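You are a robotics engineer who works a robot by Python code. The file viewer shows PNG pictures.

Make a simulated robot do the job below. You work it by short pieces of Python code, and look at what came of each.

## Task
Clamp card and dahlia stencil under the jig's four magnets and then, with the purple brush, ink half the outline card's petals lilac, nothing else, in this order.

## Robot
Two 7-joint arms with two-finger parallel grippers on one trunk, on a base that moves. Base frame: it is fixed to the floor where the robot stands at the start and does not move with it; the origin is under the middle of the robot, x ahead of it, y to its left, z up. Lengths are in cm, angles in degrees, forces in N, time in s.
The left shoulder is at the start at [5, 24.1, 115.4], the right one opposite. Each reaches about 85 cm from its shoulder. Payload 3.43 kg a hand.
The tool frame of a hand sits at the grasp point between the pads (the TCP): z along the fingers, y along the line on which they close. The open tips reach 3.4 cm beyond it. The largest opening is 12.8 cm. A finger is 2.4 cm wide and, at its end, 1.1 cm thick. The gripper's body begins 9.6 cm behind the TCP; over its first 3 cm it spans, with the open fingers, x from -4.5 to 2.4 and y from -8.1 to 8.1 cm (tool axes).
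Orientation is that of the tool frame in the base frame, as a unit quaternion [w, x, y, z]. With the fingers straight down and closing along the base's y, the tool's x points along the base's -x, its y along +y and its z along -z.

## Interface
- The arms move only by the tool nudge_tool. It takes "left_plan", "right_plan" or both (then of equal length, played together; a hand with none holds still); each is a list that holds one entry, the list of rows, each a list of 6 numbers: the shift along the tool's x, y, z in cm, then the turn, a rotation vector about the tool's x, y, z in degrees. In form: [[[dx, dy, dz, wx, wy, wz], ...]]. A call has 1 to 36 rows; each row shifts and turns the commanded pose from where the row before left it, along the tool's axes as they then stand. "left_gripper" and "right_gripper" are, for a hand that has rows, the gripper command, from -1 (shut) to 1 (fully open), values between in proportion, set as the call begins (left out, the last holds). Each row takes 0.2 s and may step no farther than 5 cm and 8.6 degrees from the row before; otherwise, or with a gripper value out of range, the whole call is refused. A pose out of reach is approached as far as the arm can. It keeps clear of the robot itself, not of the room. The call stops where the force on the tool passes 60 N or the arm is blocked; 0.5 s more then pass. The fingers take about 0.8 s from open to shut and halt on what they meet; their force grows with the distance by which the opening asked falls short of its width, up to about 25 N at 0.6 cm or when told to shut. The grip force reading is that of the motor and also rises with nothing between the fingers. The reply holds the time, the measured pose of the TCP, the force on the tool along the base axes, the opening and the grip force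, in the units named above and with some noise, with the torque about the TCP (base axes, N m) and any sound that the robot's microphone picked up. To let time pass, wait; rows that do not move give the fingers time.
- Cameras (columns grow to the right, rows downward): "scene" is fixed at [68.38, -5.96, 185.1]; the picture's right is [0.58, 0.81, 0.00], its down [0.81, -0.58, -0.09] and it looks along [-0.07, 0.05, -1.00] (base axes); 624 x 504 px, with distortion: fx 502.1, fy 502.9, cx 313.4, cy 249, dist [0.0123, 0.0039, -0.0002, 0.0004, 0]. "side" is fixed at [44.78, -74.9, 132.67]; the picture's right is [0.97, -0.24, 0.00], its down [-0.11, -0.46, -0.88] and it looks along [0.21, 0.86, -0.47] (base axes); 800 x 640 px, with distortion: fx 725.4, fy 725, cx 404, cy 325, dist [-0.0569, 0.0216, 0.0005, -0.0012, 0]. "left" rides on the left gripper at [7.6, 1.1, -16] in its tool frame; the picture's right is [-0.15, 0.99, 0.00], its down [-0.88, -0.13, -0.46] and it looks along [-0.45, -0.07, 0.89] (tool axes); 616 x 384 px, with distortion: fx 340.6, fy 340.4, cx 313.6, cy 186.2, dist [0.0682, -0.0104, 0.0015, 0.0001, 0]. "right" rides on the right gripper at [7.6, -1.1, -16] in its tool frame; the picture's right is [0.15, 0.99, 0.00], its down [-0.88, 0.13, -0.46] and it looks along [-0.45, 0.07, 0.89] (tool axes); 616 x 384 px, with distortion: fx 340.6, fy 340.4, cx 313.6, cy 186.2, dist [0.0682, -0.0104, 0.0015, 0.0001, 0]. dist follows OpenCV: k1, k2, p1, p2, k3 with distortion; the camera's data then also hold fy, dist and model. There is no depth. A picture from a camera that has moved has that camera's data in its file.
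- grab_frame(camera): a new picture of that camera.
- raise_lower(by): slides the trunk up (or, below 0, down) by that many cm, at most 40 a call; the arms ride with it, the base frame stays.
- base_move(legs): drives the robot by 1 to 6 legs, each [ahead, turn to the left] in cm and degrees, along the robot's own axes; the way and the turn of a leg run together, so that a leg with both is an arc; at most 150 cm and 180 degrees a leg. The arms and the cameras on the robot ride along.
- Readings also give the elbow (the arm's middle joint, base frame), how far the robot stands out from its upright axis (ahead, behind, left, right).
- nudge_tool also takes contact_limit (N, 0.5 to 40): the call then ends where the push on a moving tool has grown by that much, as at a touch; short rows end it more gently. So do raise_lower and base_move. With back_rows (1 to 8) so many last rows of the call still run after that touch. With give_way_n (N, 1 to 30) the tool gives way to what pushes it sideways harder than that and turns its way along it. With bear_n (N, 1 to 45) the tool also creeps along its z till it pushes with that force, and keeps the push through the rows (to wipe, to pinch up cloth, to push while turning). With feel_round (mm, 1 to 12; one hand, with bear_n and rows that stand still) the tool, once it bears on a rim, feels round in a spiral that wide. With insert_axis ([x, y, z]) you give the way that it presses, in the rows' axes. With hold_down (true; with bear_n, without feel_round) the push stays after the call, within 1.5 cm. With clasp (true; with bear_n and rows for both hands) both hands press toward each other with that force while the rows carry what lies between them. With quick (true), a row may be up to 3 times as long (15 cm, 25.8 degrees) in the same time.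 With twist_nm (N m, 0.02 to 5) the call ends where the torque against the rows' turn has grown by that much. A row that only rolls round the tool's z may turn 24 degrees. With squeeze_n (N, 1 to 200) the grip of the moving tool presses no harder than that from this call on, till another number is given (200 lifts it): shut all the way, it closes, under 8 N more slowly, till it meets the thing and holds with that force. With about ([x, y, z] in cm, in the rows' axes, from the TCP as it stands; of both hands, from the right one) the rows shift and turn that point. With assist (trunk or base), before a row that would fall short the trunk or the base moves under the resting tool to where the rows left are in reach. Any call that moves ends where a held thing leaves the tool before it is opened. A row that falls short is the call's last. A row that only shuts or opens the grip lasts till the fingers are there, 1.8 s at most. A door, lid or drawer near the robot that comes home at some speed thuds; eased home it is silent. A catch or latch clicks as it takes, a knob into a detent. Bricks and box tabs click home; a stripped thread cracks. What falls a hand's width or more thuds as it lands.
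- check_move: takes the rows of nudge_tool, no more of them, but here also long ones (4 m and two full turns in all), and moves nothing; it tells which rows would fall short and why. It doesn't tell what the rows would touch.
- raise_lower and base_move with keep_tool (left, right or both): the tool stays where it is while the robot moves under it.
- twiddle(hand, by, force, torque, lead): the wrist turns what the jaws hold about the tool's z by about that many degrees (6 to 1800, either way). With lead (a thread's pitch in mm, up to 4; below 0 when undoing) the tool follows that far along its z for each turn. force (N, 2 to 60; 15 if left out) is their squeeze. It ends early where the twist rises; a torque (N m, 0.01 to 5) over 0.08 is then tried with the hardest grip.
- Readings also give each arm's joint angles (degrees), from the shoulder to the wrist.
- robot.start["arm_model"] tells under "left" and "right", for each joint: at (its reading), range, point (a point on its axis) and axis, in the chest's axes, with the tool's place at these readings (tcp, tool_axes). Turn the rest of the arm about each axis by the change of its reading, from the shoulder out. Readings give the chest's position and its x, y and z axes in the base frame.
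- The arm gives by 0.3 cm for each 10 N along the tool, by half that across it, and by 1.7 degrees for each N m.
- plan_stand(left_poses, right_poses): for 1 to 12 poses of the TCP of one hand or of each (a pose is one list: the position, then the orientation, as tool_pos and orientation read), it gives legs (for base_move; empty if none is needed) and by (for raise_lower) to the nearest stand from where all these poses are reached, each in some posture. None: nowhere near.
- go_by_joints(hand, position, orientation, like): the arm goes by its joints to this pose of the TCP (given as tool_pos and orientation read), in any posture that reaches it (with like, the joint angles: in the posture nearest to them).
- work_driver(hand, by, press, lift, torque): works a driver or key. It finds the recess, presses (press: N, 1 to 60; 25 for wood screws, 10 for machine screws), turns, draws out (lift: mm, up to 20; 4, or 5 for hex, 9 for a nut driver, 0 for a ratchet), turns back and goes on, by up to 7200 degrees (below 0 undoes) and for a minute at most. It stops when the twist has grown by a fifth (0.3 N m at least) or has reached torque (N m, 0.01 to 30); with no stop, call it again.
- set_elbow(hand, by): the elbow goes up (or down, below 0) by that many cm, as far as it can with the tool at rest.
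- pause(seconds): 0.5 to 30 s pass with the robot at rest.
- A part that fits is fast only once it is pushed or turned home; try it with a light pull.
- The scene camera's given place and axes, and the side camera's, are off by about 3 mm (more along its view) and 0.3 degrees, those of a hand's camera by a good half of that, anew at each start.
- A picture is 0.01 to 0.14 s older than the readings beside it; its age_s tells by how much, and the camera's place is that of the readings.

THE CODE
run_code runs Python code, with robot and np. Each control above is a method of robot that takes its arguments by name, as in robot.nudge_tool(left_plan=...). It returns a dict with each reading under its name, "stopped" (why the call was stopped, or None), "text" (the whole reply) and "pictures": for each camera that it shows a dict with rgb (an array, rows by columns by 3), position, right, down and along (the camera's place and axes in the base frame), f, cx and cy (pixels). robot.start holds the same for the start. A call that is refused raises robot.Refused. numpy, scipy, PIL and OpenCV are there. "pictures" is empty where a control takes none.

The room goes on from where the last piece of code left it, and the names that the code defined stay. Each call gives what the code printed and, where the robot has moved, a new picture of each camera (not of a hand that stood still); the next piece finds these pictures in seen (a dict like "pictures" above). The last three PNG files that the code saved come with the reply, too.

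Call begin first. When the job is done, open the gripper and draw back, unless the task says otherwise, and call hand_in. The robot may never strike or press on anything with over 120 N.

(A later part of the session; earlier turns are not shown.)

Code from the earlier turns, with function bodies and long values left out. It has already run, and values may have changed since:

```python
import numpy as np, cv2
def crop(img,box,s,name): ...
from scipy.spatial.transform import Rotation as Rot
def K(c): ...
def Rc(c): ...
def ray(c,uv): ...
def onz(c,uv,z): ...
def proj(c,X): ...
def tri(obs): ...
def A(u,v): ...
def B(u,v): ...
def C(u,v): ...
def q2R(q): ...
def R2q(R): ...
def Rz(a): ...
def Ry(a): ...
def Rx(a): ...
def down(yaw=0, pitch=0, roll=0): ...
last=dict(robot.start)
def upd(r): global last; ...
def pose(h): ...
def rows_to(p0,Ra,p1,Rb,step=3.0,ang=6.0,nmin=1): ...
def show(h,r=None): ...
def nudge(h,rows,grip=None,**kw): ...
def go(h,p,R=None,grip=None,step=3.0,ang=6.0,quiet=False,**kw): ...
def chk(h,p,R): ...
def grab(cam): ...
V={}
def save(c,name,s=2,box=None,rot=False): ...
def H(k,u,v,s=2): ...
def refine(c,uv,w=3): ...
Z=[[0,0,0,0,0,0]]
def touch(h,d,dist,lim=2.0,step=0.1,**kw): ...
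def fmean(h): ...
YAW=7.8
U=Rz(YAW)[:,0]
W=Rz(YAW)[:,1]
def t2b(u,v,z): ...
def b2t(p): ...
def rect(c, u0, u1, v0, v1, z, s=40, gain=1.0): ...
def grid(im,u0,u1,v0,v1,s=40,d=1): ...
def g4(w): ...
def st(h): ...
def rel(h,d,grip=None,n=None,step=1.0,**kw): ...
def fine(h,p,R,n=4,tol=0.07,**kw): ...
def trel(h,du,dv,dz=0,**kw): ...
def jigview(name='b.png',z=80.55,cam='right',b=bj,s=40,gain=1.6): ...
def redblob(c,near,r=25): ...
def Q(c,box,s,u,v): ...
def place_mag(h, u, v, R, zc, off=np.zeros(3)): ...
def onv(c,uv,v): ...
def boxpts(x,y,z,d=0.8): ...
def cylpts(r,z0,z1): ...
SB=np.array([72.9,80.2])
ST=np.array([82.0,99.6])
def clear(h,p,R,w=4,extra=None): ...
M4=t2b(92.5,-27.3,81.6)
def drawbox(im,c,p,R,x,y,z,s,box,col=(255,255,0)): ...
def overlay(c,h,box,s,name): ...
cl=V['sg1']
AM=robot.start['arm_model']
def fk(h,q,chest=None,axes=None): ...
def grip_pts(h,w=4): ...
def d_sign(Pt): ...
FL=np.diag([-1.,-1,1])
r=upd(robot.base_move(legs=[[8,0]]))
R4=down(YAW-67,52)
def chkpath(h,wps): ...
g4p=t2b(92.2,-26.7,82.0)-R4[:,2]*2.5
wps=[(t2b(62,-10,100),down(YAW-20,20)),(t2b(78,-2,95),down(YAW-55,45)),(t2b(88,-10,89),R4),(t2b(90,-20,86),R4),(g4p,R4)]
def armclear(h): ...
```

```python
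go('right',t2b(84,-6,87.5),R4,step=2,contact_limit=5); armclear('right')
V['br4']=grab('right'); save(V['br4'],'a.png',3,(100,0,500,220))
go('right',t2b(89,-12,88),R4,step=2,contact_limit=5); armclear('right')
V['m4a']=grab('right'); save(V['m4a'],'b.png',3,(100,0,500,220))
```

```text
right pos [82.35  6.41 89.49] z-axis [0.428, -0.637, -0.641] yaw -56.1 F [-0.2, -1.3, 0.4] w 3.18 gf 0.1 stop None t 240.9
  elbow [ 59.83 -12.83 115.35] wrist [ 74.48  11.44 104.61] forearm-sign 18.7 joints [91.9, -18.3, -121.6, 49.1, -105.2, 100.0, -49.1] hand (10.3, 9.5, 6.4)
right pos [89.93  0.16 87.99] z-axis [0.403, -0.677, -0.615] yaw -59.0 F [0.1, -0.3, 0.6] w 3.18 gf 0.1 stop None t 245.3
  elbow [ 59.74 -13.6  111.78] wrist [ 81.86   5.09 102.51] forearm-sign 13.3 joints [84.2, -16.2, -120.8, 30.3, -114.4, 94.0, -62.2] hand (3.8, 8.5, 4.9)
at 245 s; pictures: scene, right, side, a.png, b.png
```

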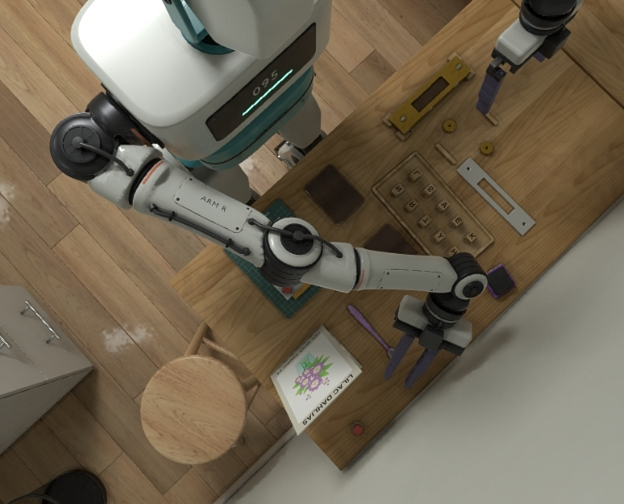

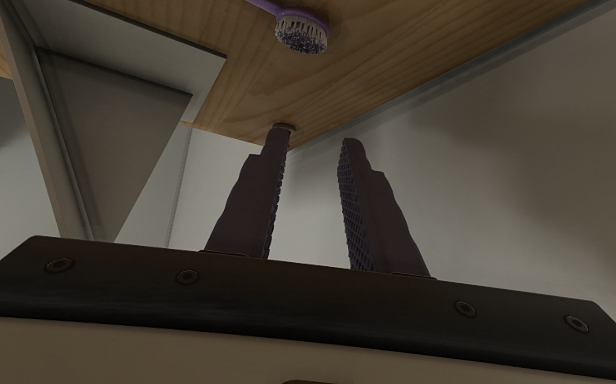

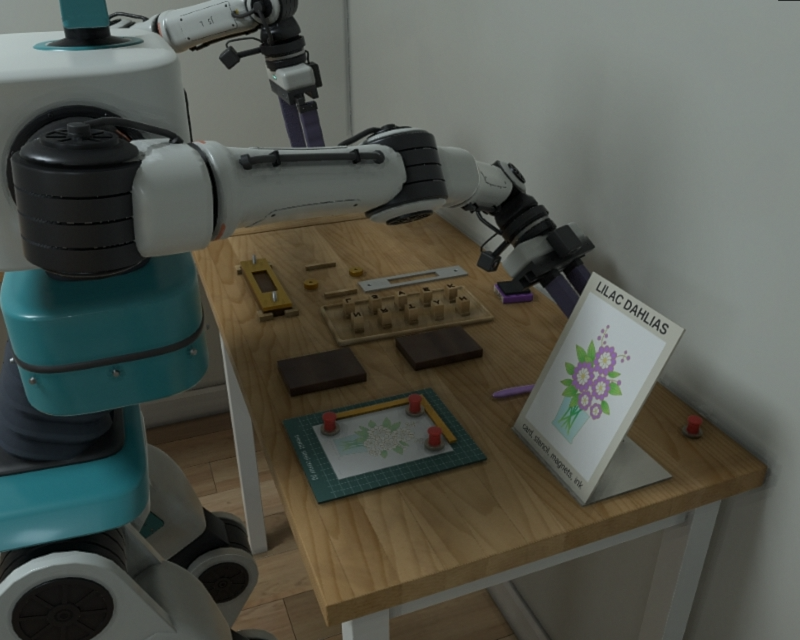

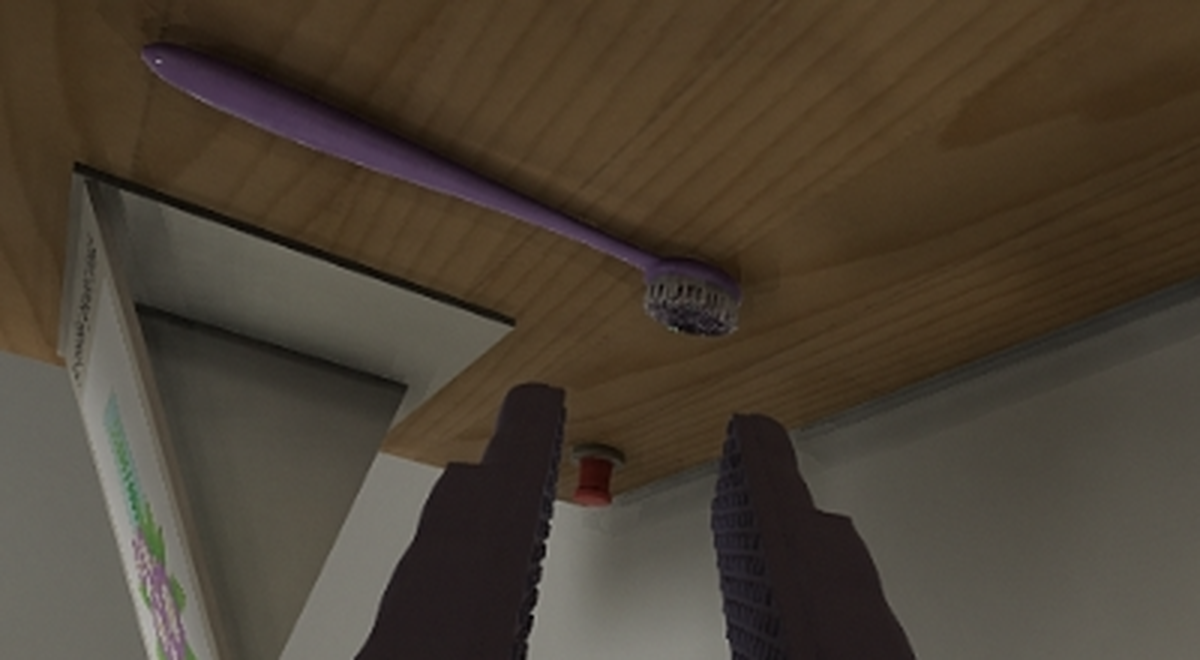

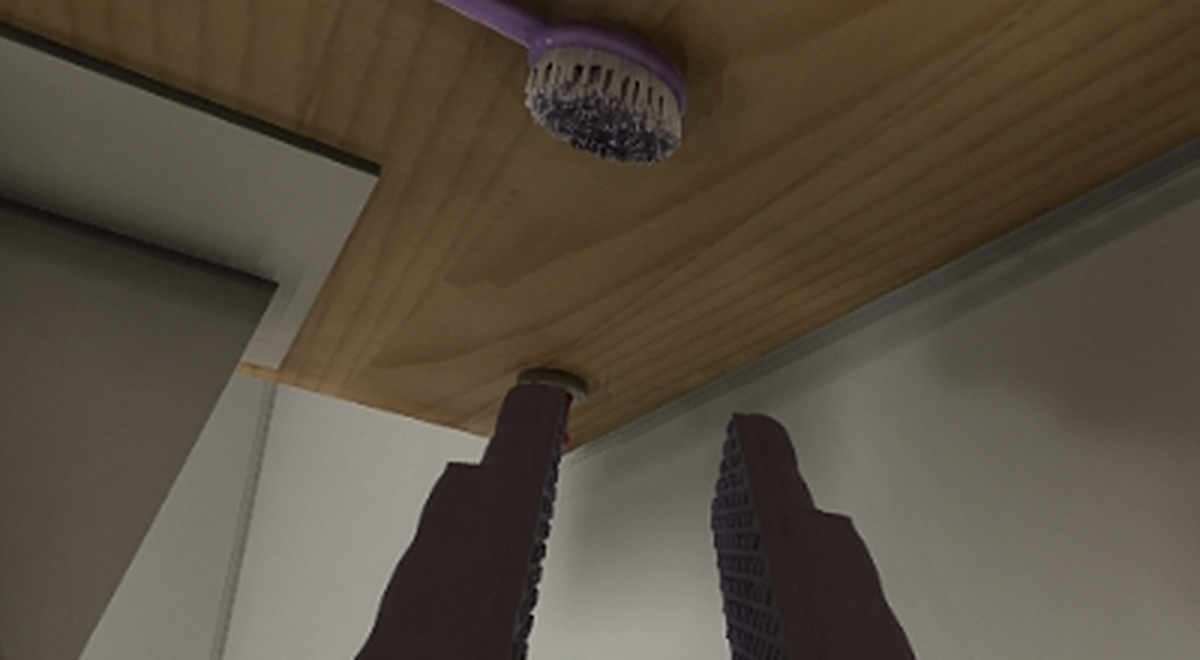

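```python
b4=lambda u,v:Q(V['br4'],(100,0),3,u,v); m4=lambda u,v:Q(V['m4a'],(100,0),3,u,v)
print('disc',b2t(onz(*b4(599,458),80.5)),b2t(onz(*m4(552,392),80.5)),'cap',b2t(onz(*b4(593,498),82.2)))
X,e=tri([b4(593,498),H('br2',438,488),A(474,929),B(1137,447)]);print(b2t(X),e)
X,e=tri([b4(599,458),H('br2',443,467),m4(552,392)]);print(b2t(X),e)
print('plate corner',b2t(onz(*b4(515,324),80.2)),b2t(onz(*m4(380,175),80.2)),'front',b2t(onz(*b4(77,164),80.0)))
print('far edge',b2t(onz(*m4(1200,140),80)),b2t(onz(*m4(800,335),80)),b2t(onz(*m4(570,450),80)))
print('brush end',b2t(tri([b4(143,53),H('br1',506,221),H('br2',409,186)])[0]),'head top',b2t(tri([b4(692,320),m4(607,128),H('br1',497,460),H('br2',582,376)])[0]))
```

```text
disc [ 91.99 -25.7   80.5 ] [ 92.39 -26.36  80.5 ] cap [ 92.01 -25.81  82.2 ]
[ 92.7  -27.15  81.9 ] [0.13, 0.12, 0.2, 0.27]
[ 92.73 -27.2   80.06] [0.11, 0.0, 0.11]
plate corner [ 84.37 -17.43  80.2 ] [ 84.56 -17.65  80.2 ] front [ 72.6  -17.83  80.  ]
far edge [96.38 -7.15 80.  ] [ 96.18 -18.24  80.  ] [ 96.14 -33.36  80.  ]
brush end [ 73.49 -11.35  80.41] head top [ 87.01 -11.35  81.32]
at 245 s; pictures: none, as the robot has not moved
```

```python
hd=Rz(YAW-67)[:,0]
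g4p=t2b(92.6,-27.1,83.75)-hd*1.7
for t in (10,7,4,2,0):
    q=g4p-hd*t+[0,0,0.35*t]; print(t,b2t(q),clear('right',q,R4,3.2))
go('right',t2b(90.0,-17,86.5),R4,step=1,contact_limit=3); armclear('right')
go('right',g4p-hd*4+[0,0,1.2]+U*0.3,R4,step=0.7,contact_limit=3); armclear('right')
V['m4b']=grab('right'); save(V['m4b'],'a.png',5,(220,60,410,220))
```

```text
10 [ 88.03 -16.33  87.25] (4.9, 4.2, 4.2)
7 [ 89.2  -19.09  86.2 ] (3.7, 1.9, 3.2)
4 [ 90.37 -21.85  85.15] (2.5, 1.4, 2.1)
2 [ 91.15 -23.69  84.45] (1.7, 1.2, 1.4)
0 [ 91.94 -25.54  83.75] (0.9, 2.2, 0.7)
right pos [91.37 -4.63 86.46] z-axis [0.404, -0.677, -0.615] yaw -59.4 F [-0.5, -0.1, -0.5] w 3.18 gf 0.0 stop None t 247.8
  elbow [ 61.34 -18.19 111.96] wrist [ 82.61   0.13 100.99] forearm-sign 8.9 joints [85.3, -7.7, -121.8, 39.3, -115.2, 91.2, -59.0] hand (3.0, 4.0, 3.4)
right pos [92.8  -9.3  85.09] z-axis [0.401, -0.68, -0.614] yaw -59.3 F [-0.4, 0.8, -1.0] w 3.18 gf 0.1 stop None t 250.3
  elbow [ 61.58 -21.2  111.79] wrist [83.49 -4.62 99.58] forearm-sign 4.9 joints [85.3, -1.5, -123.2, 43.4, -116.4, 88.0, -58.9] hand (2.2, 1.7, 2.0)
at 250 s; pictures: scene, right, side, a.png
```

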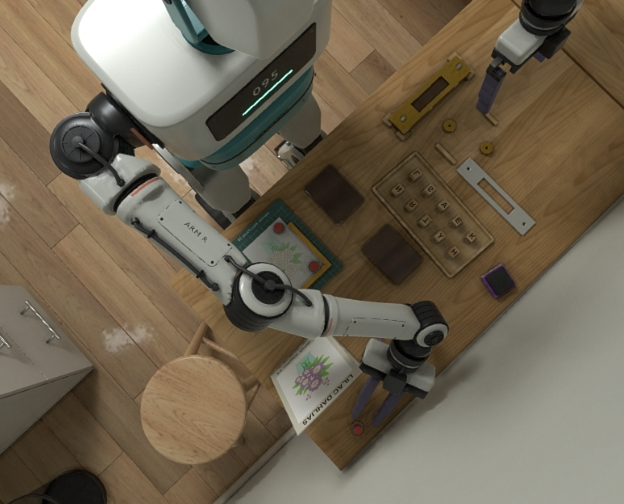

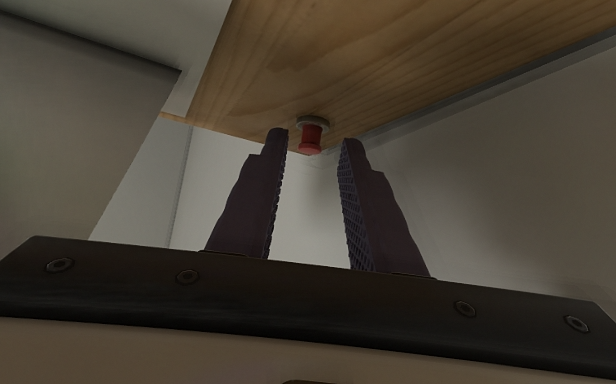

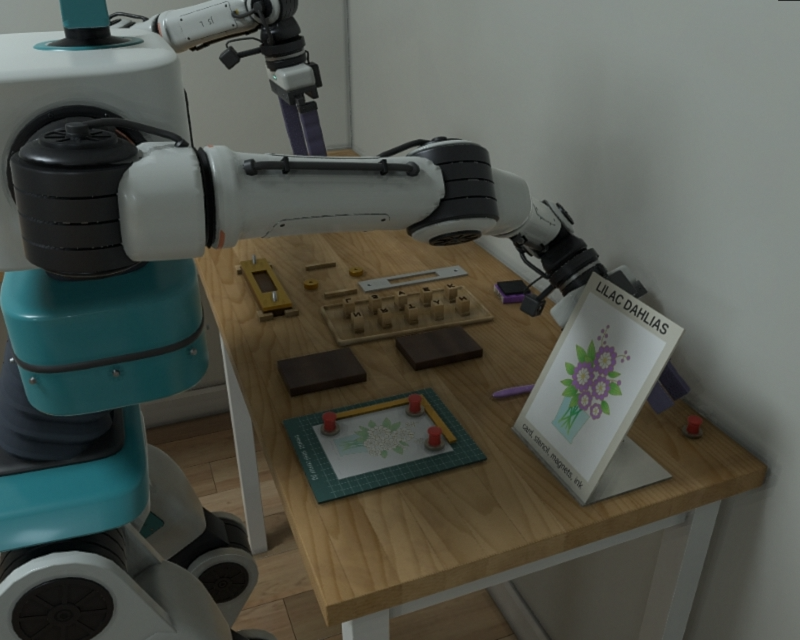

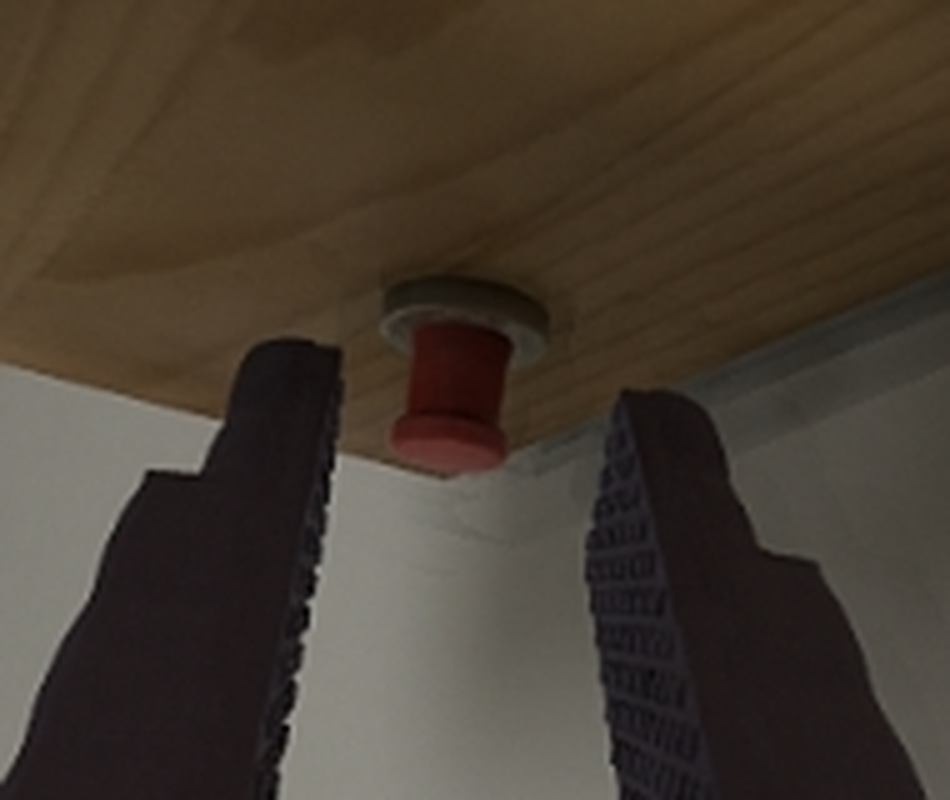

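```python
mb=lambda u,v:Q(V['m4b'],(220,60),5,u,v)
o,d1=ray(*mb(380,318));o,d2=ray(*mb(550,338))
ang=np.arccos(d1@d2); dm=(d1+d2)/np.linalg.norm(d1+d2)
print('by width',b2t(o+dm*2.38/2/np.sin(ang/2)))
print('by height',b2t(onz(*mb(465,328),80.4)),b2t(onz(*mb(447,453),82.1)))
X,e=tri([mb(447,453),H('br2',438,488),A(474,929),B(1137,447)]);print(b2t(X),e)
X,e=tri([mb(447,453),H('br2',438,488),b4(593,498)]);print(b2t(X),e)
r=upd(robot.set_elbow(hand='right',by=3)); show('right'); armclear('right')
```

```text
by width [ 92.49 -26.74  80.39]
by height [ 92.48 -26.72  80.4 ] [ 92.63 -27.1   82.1 ]
[ 92.67 -27.16  82.03] [0.05, 0.23, 0.17, 0.18]
[ 92.49 -26.82  82.01] [0.17, 0.05, 0.14]
right pos [92.76 -9.33 85.08] z-axis [0.401, -0.68, -0.614] yaw -59.3 F [-0.2, -0.1, 0.1] w 3.18 gf 0.1 stop None t 251.7
  elbow [ 61.87 -19.34 114.31] wrist [83.45 -4.64 99.57] forearm-sign 5.6 joints [93.0, -5.9, -141.9, 45.8, -96.9, 81.1, -56.5] hand (2.3, 1.7, 2.0)
at 252 s; pictures: scene, side
```

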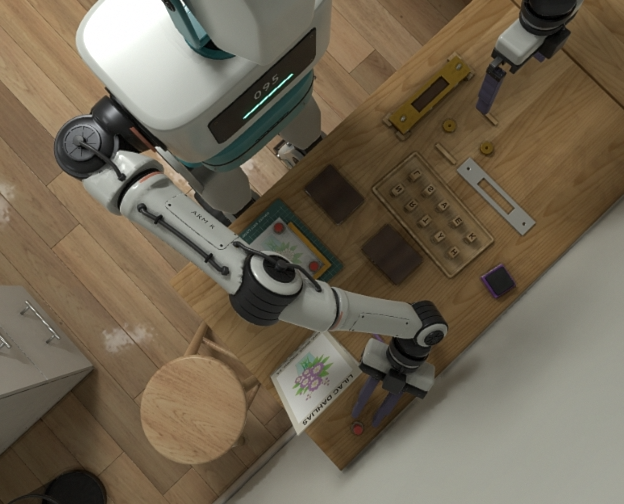

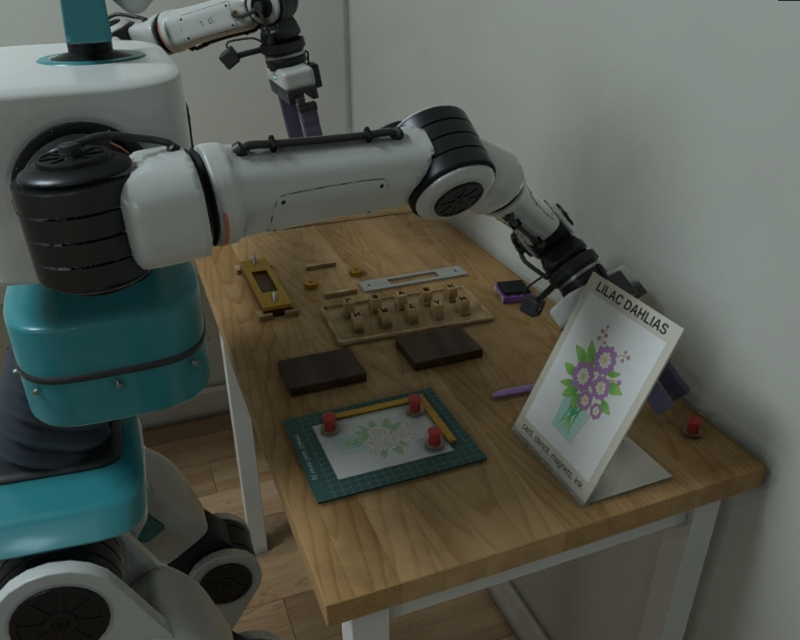

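```python
g4p=t2b(92.5,-26.8,83.72)-hd*1.7
go('right',g4p-hd*1.8+[0,0,0.4],R4,step=0.4,contact_limit=2.5,grip=g4(2.9)); armclear('right')
V['m4c']=grab('right'); save(V['m4c'],'a.png',5,(220,60,410,220))
if not last['stopped']:
    go('right',g4p,R4,step=0.3,contact_limit=2.5); armclear('right'); st('right')
V['m4d']=grab('right'); save(V['m4d'],'b.png',5,(220,60,410,220))
print(b2t(g4p))
```

```text
right pos [ 93.56 -11.07  83.97] z-axis [0.402, -0.675, -0.619] yaw -59.4 F [-0.3, 0.3, -0.5] w 2.86 gf 0.1 stop None t 253.5
  elbow [ 61.69 -21.84 112.39] wrist [83.96 -6.59 98.57] forearm-sign 3.3 joints [88.7, -1.2, -132.5, 45.0, -107.8, 82.8, -57.6] hand (1.8, 1.4, 0.9)
right pos [ 94.26 -12.52  83.94] z-axis [0.405, -0.676, -0.615] yaw -58.9 F [0.6, -0.4, -0.1] w 2.86 gf 0.2 stop None t 255.0
  elbow [ 62.   -23.69 110.95] wrist [84.38 -8.09 98.46] forearm-sign 1.7 joints [86.6, 2.4, -124.7, 44.9, -116.0, 84.7, -60.7] hand (1.3, 1.9, 0.9)
  table coords [ 91.69 -25.2   83.94]
[ 91.84 -25.24  83.72]
at 255 s; pictures: scene, right, side, a.png, b.png
```

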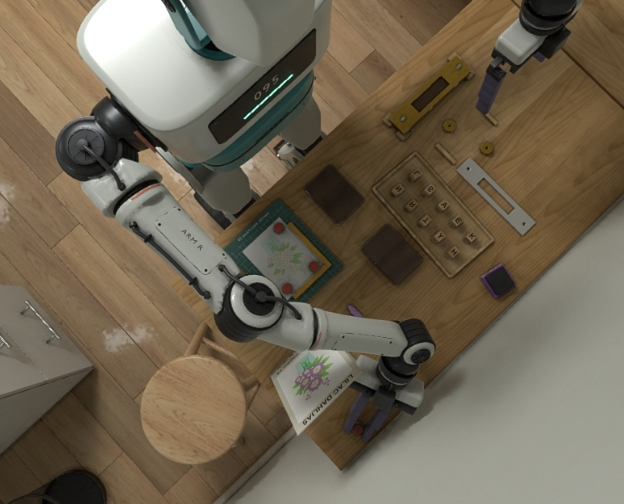

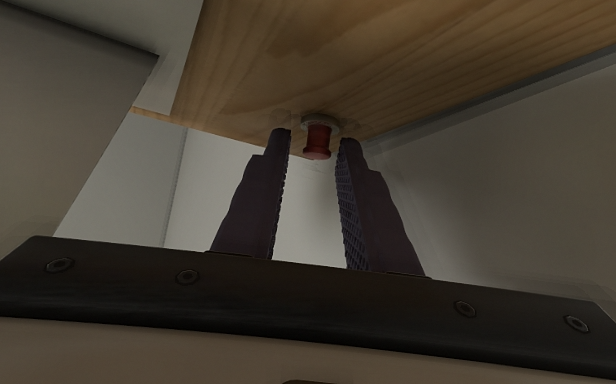

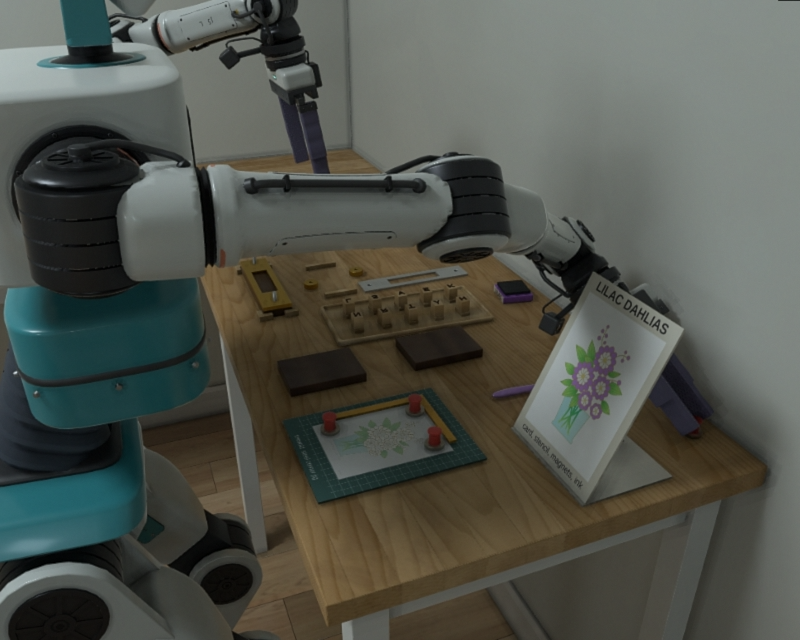

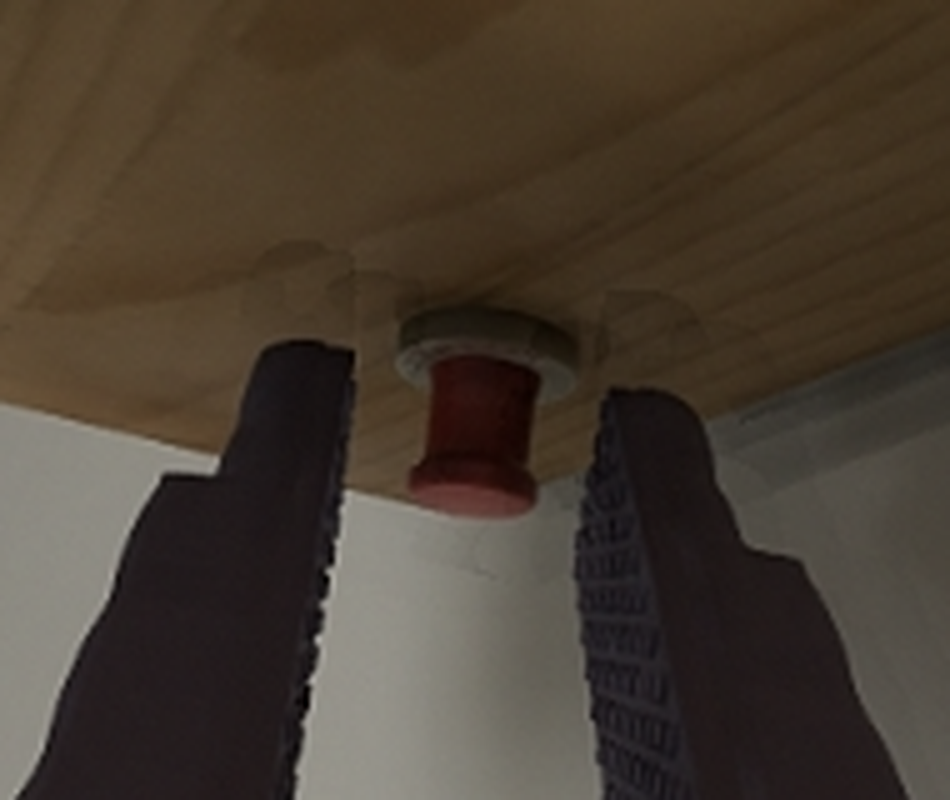

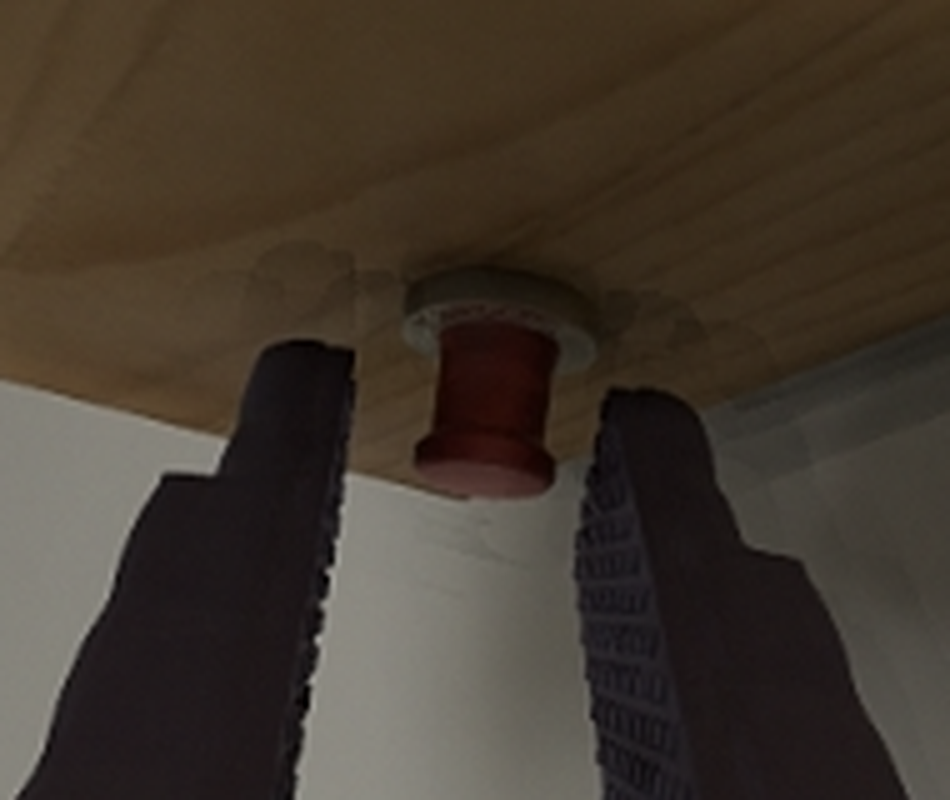

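```python
rel('right',R4[:,1]*0.17+np.array([0,0,-0.2]),n=2,contact_limit=2.5); st('right')
r=nudge('right',Z*5,grip=-1,squeeze_n=15); show('right')
r=nudge('right',Z*2); show('right')
pg4,Rg4=pose('right'); st('right')
V['m4e']=grab('right'); save(V['m4e'],'a.png',5,(220,60,410,220))
rel('right',-hd*1.0*0+np.array([0,0,0.6]),n=2,contact_limit=3)
rel('right',-hd*2.0+np.array([0,0,0.3])+U*0.2,step=0.5,contact_limit=3); armclear('right')
V['m4f']=grab('right'); save(V['m4f'],'b.png',5,(220,60,410,220))
```

```text
right pos [ 94.56 -12.41  83.63] z-axis [0.403, -0.677, -0.616] yaw -59.0 F [0.9, 0.0, -0.1] w 2.86 gf 0.2 stop None t 255.8
  table coords [ 92.   -25.13  83.63]
right pos [ 94.54 -12.39  83.65] z-axis [0.403, -0.677, -0.616] yaw -59.0 F [-0.2, 0.7, 0.4] w 1.55 gf 14.3 stop None t 257.8
right pos [ 94.54 -12.39  83.65] z-axis [0.403, -0.677, -0.616] yaw -59.0 F [0.3, 0.9, 0.9] w 1.55 gf 15.1 stop None t 258.3
  table coords [ 91.98 -25.11  83.65]
right pos [ 94.46 -12.43  84.34] z-axis [0.403, -0.677, -0.616] yaw -59.0 F [-0.3, -0.7, -0.2] w 1.55 gf 15.3 stop None t 259.2
right pos [ 93.65 -10.89  84.6 ] z-axis [0.403, -0.677, -0.616] yaw -59.0 F [0.8, -1.0, -0.1] w 1.55 gf 14.8 stop None t 260.5
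  elbow [ 61.97 -22.53 111.37] wrist [84.05 -6.38 99.14] forearm-sign 3.2 joints [87.2, 0.7, -124.2, 45.3, -115.4, 86.7, -60.0] hand (1.8, 1.3, 1.5)
at 260 s; pictures: scene, right, side, a.png, b.png
```

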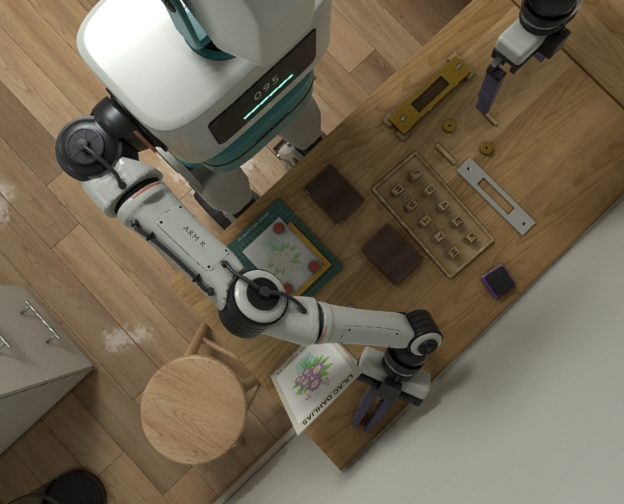

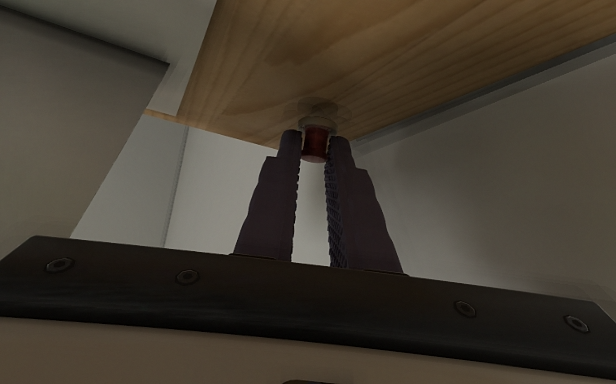

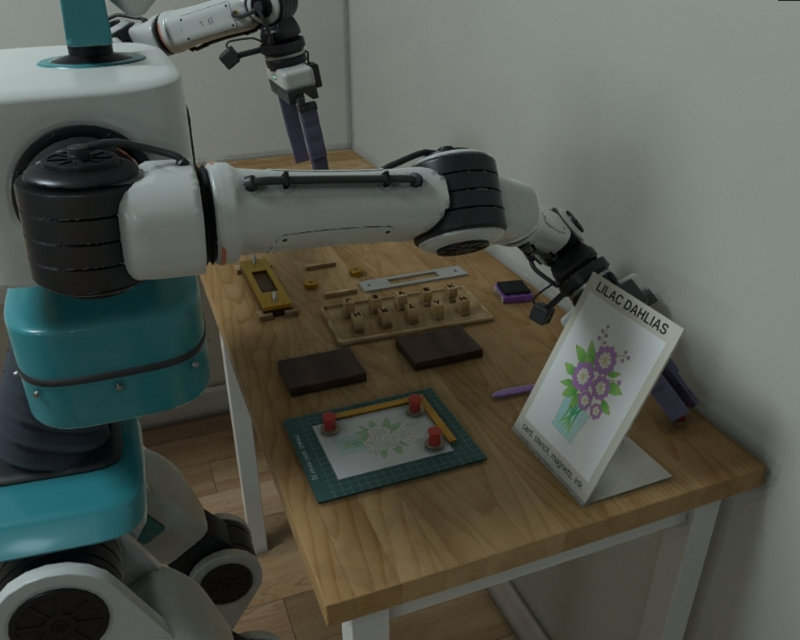

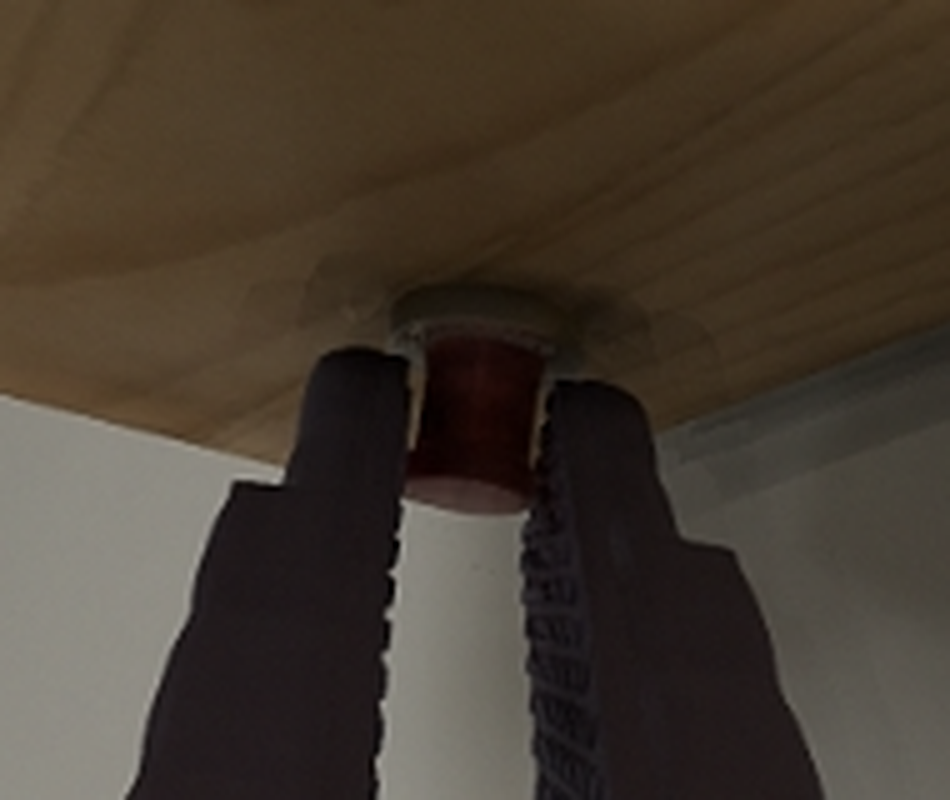

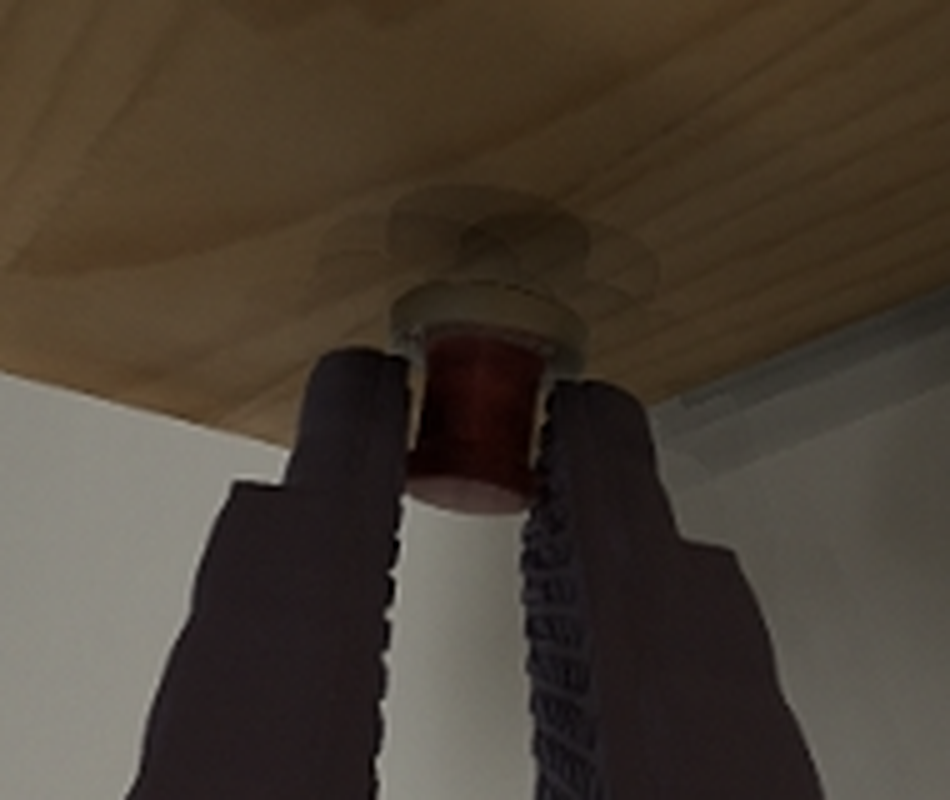

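```python
go('right',t2b(90.6,-20.5,85.5),R4,step=0.6,contact_limit=3); armclear('right')
go('right',t2b(89.8,-16,87),R4,step=1,contact_limit=3); armclear('right')
go('right',t2b(87,-11,89),R4,step=1.5); armclear('right')
go('right',t2b(77,-7,92),down(YAW-40,52),step=2.5); armclear('right')
magoff=np.linalg.norm((t2b(92.5,-26.8,0)-pg4)[:2]);print(magoff)
for yw in (50,70,90):
    Rp=down(YAW+yw,52); tgt=t2b(51.9,-18.2,pg4[2]+0.6)-Rz(YAW+yw)[:,0]*magoff
    wps=[(t2b(68,-8,92),down(YAW,52)),(t2b(60,-15,91),down(YAW+yw*0.7,52)),(tgt+[0,0,4],Rp),(tgt,Rp)]
    print(yw,chkpath('right',wps),clear('right',tgt,Rp,1.6))
```

```text
right pos [92.66 -7.98 85.33] z-axis [0.406, -0.677, -0.613] yaw -59.2 F [0.4, -0.3, 0.3] w 1.55 gf 15.4 stop None t 262.2
  elbow [ 61.73 -20.88 111.46] wrist [83.39 -3.35 99.81] forearm-sign 5.7 joints [87.4, -2.8, -123.4, 44.0, -114.6, 89.3, -58.9] hand (2.4, 2.4, 2.3)
right pos [91.14 -3.5  87.08] z-axis [0.405, -0.677, -0.614] yaw -59.3 F [0.2, 0.5, -0.2] w 1.55 gf 14.7 stop None t 264.7
  elbow [ 61.29 -17.18 111.77] wrist [ 82.51   1.3  101.57] forearm-sign 9.8 joints [87.8, -8.9, -122.0, 40.0, -113.2, 92.9, -59.5] hand (3.3, 5.0, 4.0)
right pos [87.47  1.06 89.1 ] z-axis [0.399, -0.677, -0.619] yaw -59.1 F [-0.3, 0.2, -0.4] w 1.55 gf 15.1 stop None t 265.9
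  elbow [ 60.79 -15.08 113.23] wrist [ 79.65   6.28 103.7 ] forearm-sign 14.1 joints [89.5, -13.2, -120.1, 42.7, -111.1, 98.5, -56.4] hand (6.2, 8.1, 6.0)
right pos [77.29  3.32 91.65] z-axis [0.668, -0.425, -0.611] yaw -32.6 F [0.4, 0.0, -0.9] w 1.55 gf 15.0 stop None t 267.3
  elbow [ 61.57 -21.62 120.69] wrist [ 62.76   4.87 106.06] forearm-sign 20.0 joints [101.9, -1.1, -118.7, 95.9, -116.4, 99.1, -40.7] hand (15.8, 6.7, 8.6)
1.7709880755679415
50 ('right hand would fall short: row 4, 5, 6, 7, 8 (row 4: joint 4 at its end (1 is at the shoulder); short by 3.2 cm and 10.0 degrees; the last pose is in reach with the trunk moved by 5.0 cm; with assist the robot looks for a place from which the rows are in reach)', 8) (42.3, 18.4, 1.2)
70 ('right hand would fall short: row 4, 5, 6, 7, 8, 9 (row 4: joint 4 at its end (1 is at the shoulder); short by 1.7 cm and 7.0 degrees; another posture of the arm reaches the last pose; with assist the robot looks for a place from which the rows are in reach)', 9) (41.4, 18.6, 1.2)
90 ('right hand would fall short: row 4, 5, 6, 7, 8, 9, 10 (row 4: joint 4 at its end (1 is at the shoulder); short by 1.0 cm and 5.0 degrees; another posture of the arm reaches the last pose; with assist the robot looks for a place from which the rows are in reach)', 10) (38.3, 16.3, 1.2)
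at 267 s; pictures: scene, right, side
```

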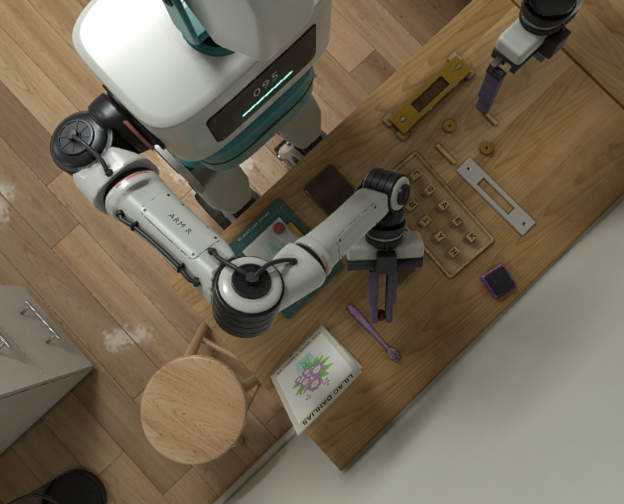

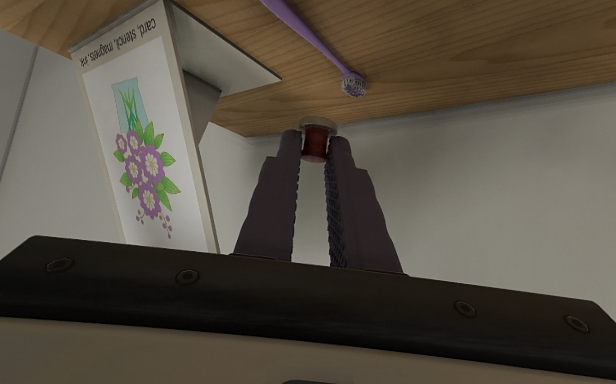

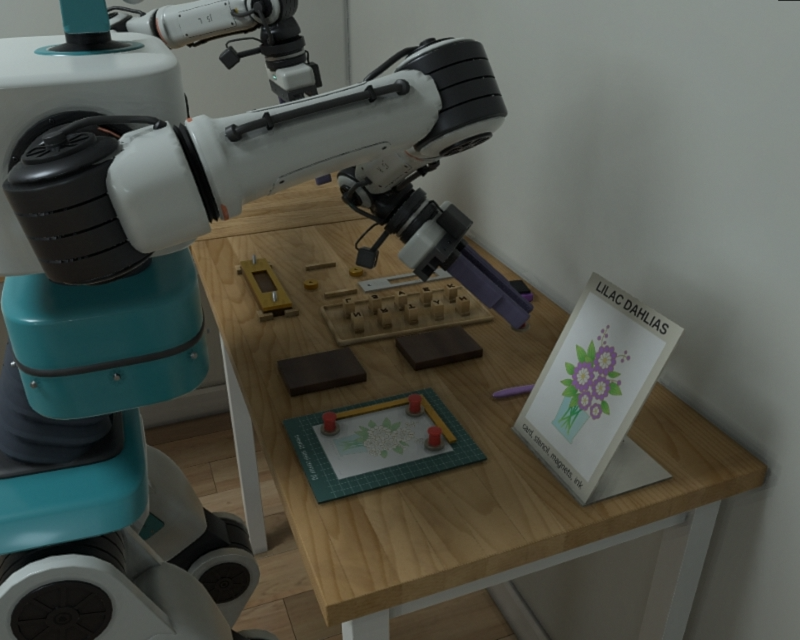

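```python
r=upd(robot.base_move(legs=[[-12,0]]));print(r['stopped'],r['robot x, y, heading'],b2t(np.array(r['chest position'])))
show('right');st('right')
for yw in (30,50,70):
    Rp=down(YAW+yw,52); tgt=t2b(51.9,-18.2,pg4[2]+0.6)-Rz(YAW+yw)[:,0]*magoff
    wps=[(t2b(62,-12,91),down(YAW,52)),(tgt+[0,0,5],Rp),(tgt,Rp)]
    print(yw,chkpath('right',wps),clear('right',tgt,Rp,1.6))
```

```text
None [13.84, 1.78, 7.9] [ 13.82   0.03 115.07]
right pos [65.4   1.65 91.63] z-axis [0.673, -0.42, -0.609] yaw -32.2 F [0.3, 0.5, -0.5] w 1.55 gf 14.9 stop None t 268.8
  table coords [65.02 -7.24 91.63]
30 ('right hand would fall short: row 4, 5, 6 (row 4: joint 3, 5 at its end (1 is at the shoulder); short by 2.4 cm and 5.0 degrees; another posture of the arm reaches the last pose; with assist the robot looks for a place from which the rows are in reach)', 6) (42.4, 18.5, 1.2)
50 ('right hand would fall short: row 4 (row 4: joint 5 at its end (1 is at the shoulder); short by 0.9 cm and 3.0 degrees; another posture of the arm reaches the last pose; with assist the robot looks for a place from which the rows are in reach)', 7) (42.3, 18.4, 1.2)
70 ('right hand would fall short: row 7, 8 (row 7: joint 3, 7 at its end (1 is at the shoulder); short by 3.2 cm and 17.0 degrees; another posture of the arm reaches the last pose; with assist the robot looks for a place from which the rows are in reach)', 8) (41.4, 18.6, 1.2)
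at 269 s; pictures: scene, right, left, side
```

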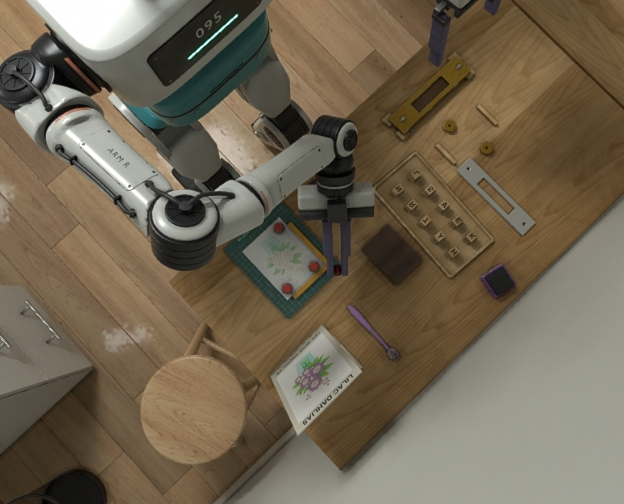

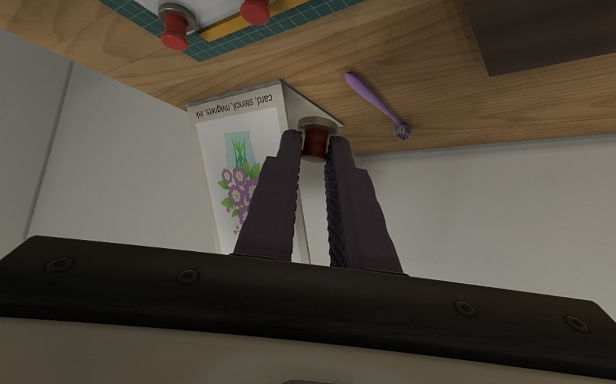

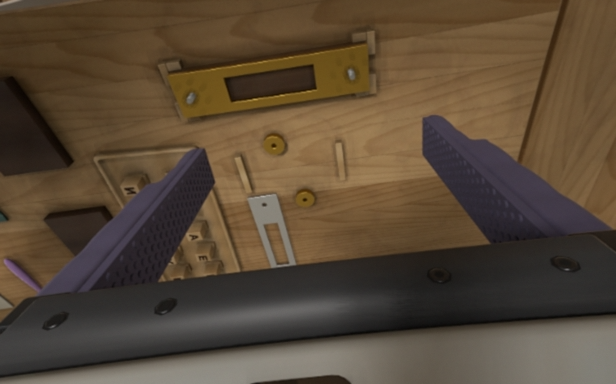

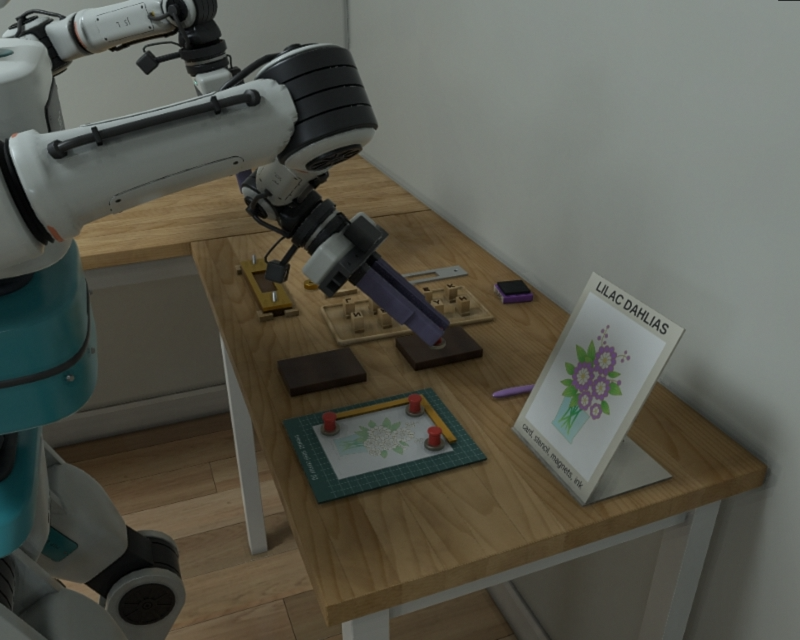

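```python
for yw in (-50,-40,-20,0):
    Rp=down(YAW+yw,52); tgt=t2b(51.9,-18.2,pg4[2]+0.6)-Rz(YAW+yw)[:,0]*magoff
    wps=[(tgt+[0,0,6],Rp),(tgt,Rp)]
    print(yw,chkpath('right',wps),b2t(tgt-23.6*Rp[:,2]))
```

```text
-50 ('every row is in reach', 3) [38.81 -2.6  98.78]
-40 ('every row is in reach', 3) [36.3  -5.11 98.78]
-20 ('right hand would fall short: row 2 (row 2: joint 4 at its end (1 is at the shoulder); short by 1.2 cm and 1.0 degrees; another posture of the arm reaches the last pose; with assist the robot looks for a place from which the rows are in reach)', 3) [ 32.76 -11.23  98.78]
0 ('right hand would fall short: row 3, 4 (row 3: joint 4 at its end (1 is at the shoulder); short by 4.6 cm and 10.0 degrees; the last pose is in reach with the trunk moved by 5.0 cm; with assist the robot looks for a place from which the rows are in reach)', 4) [ 31.53 -18.2   98.78]
at 269 s; pictures: scene, side
```

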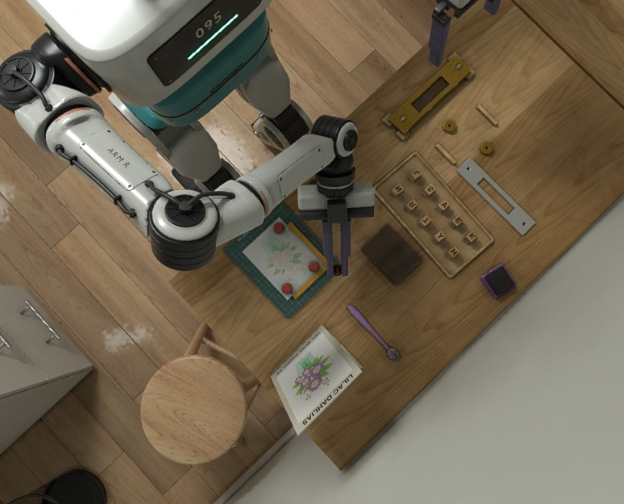

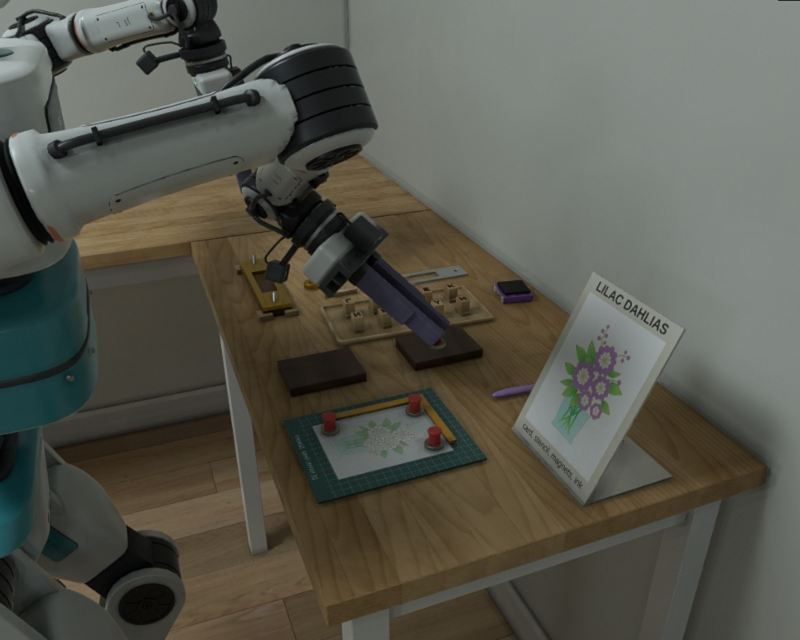

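```python
Rp=down(YAW-45,52); off4=-Rz(YAW-45)[:,0]*magoff
go('right',t2b(51.85,-18.1,90)+off4,Rp,step=2); armclear('right')
place_mag('right',51.85,-18.1,Rp,pg4[2]+0.6,off4)
V['m4g']=grab('right'); save(V['m4g'],'a.png',4,(190,30,440,220))
s=grab('side'); save(s,'b.png',5,(290,370,470,500))
```

```text
right pos [52.45 -9.72 89.99] z-axis [0.628, -0.477, -0.615] yaw -37.2 F [-0.2, 0.3, -0.2] w 1.55 gf 15.2 stop None t 271.0
  elbow [ 48.72 -23.36 124.19] wrist [ 37.49  -3.59 104.51] forearm-sign 34.6 joints [109.4, 2.1, -127.8, 129.7, -106.7, 101.0, -8.2] hand (42.3, 20.1, 7.0)
right pos [52.49 -9.9  86.86] z-axis [0.628, -0.477, -0.615] yaw -37.2 F [-0.6, 0.8, -0.3] w 1.55 gf 15.0 stop None t 272.0
right pos [52.37 -9.89 85.13] z-axis [0.628, -0.477, -0.615] yaw -37.2 F [-0.5, -0.2, -0.2] w 1.55 gf 14.7 stop None t 274.5
  table coords [ 50.54 -16.91  85.13]
right pos [52.44 -9.75 84.18] z-axis [0.628, -0.477, -0.615] yaw -37.2 F [-0.5, 0.7, 0.4] w 1.55 gf 14.7 stop stopped in row 15 (right hand): the force on the tool changed by as much as was asked; the commanded pose now lies on the row's line, as far along as the tool got t 278.0
  table coords [ 50.63 -16.78  84.18]
stopped in row 15 (right hand): the force on the tool changed by as much as was asked; the commanded pose now lies on the row's line, as far along as the tool got []
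mean F [-0.1  0.8 -0.3]
at 279 s; pictures: scene, right, side, a.png, b.png
```

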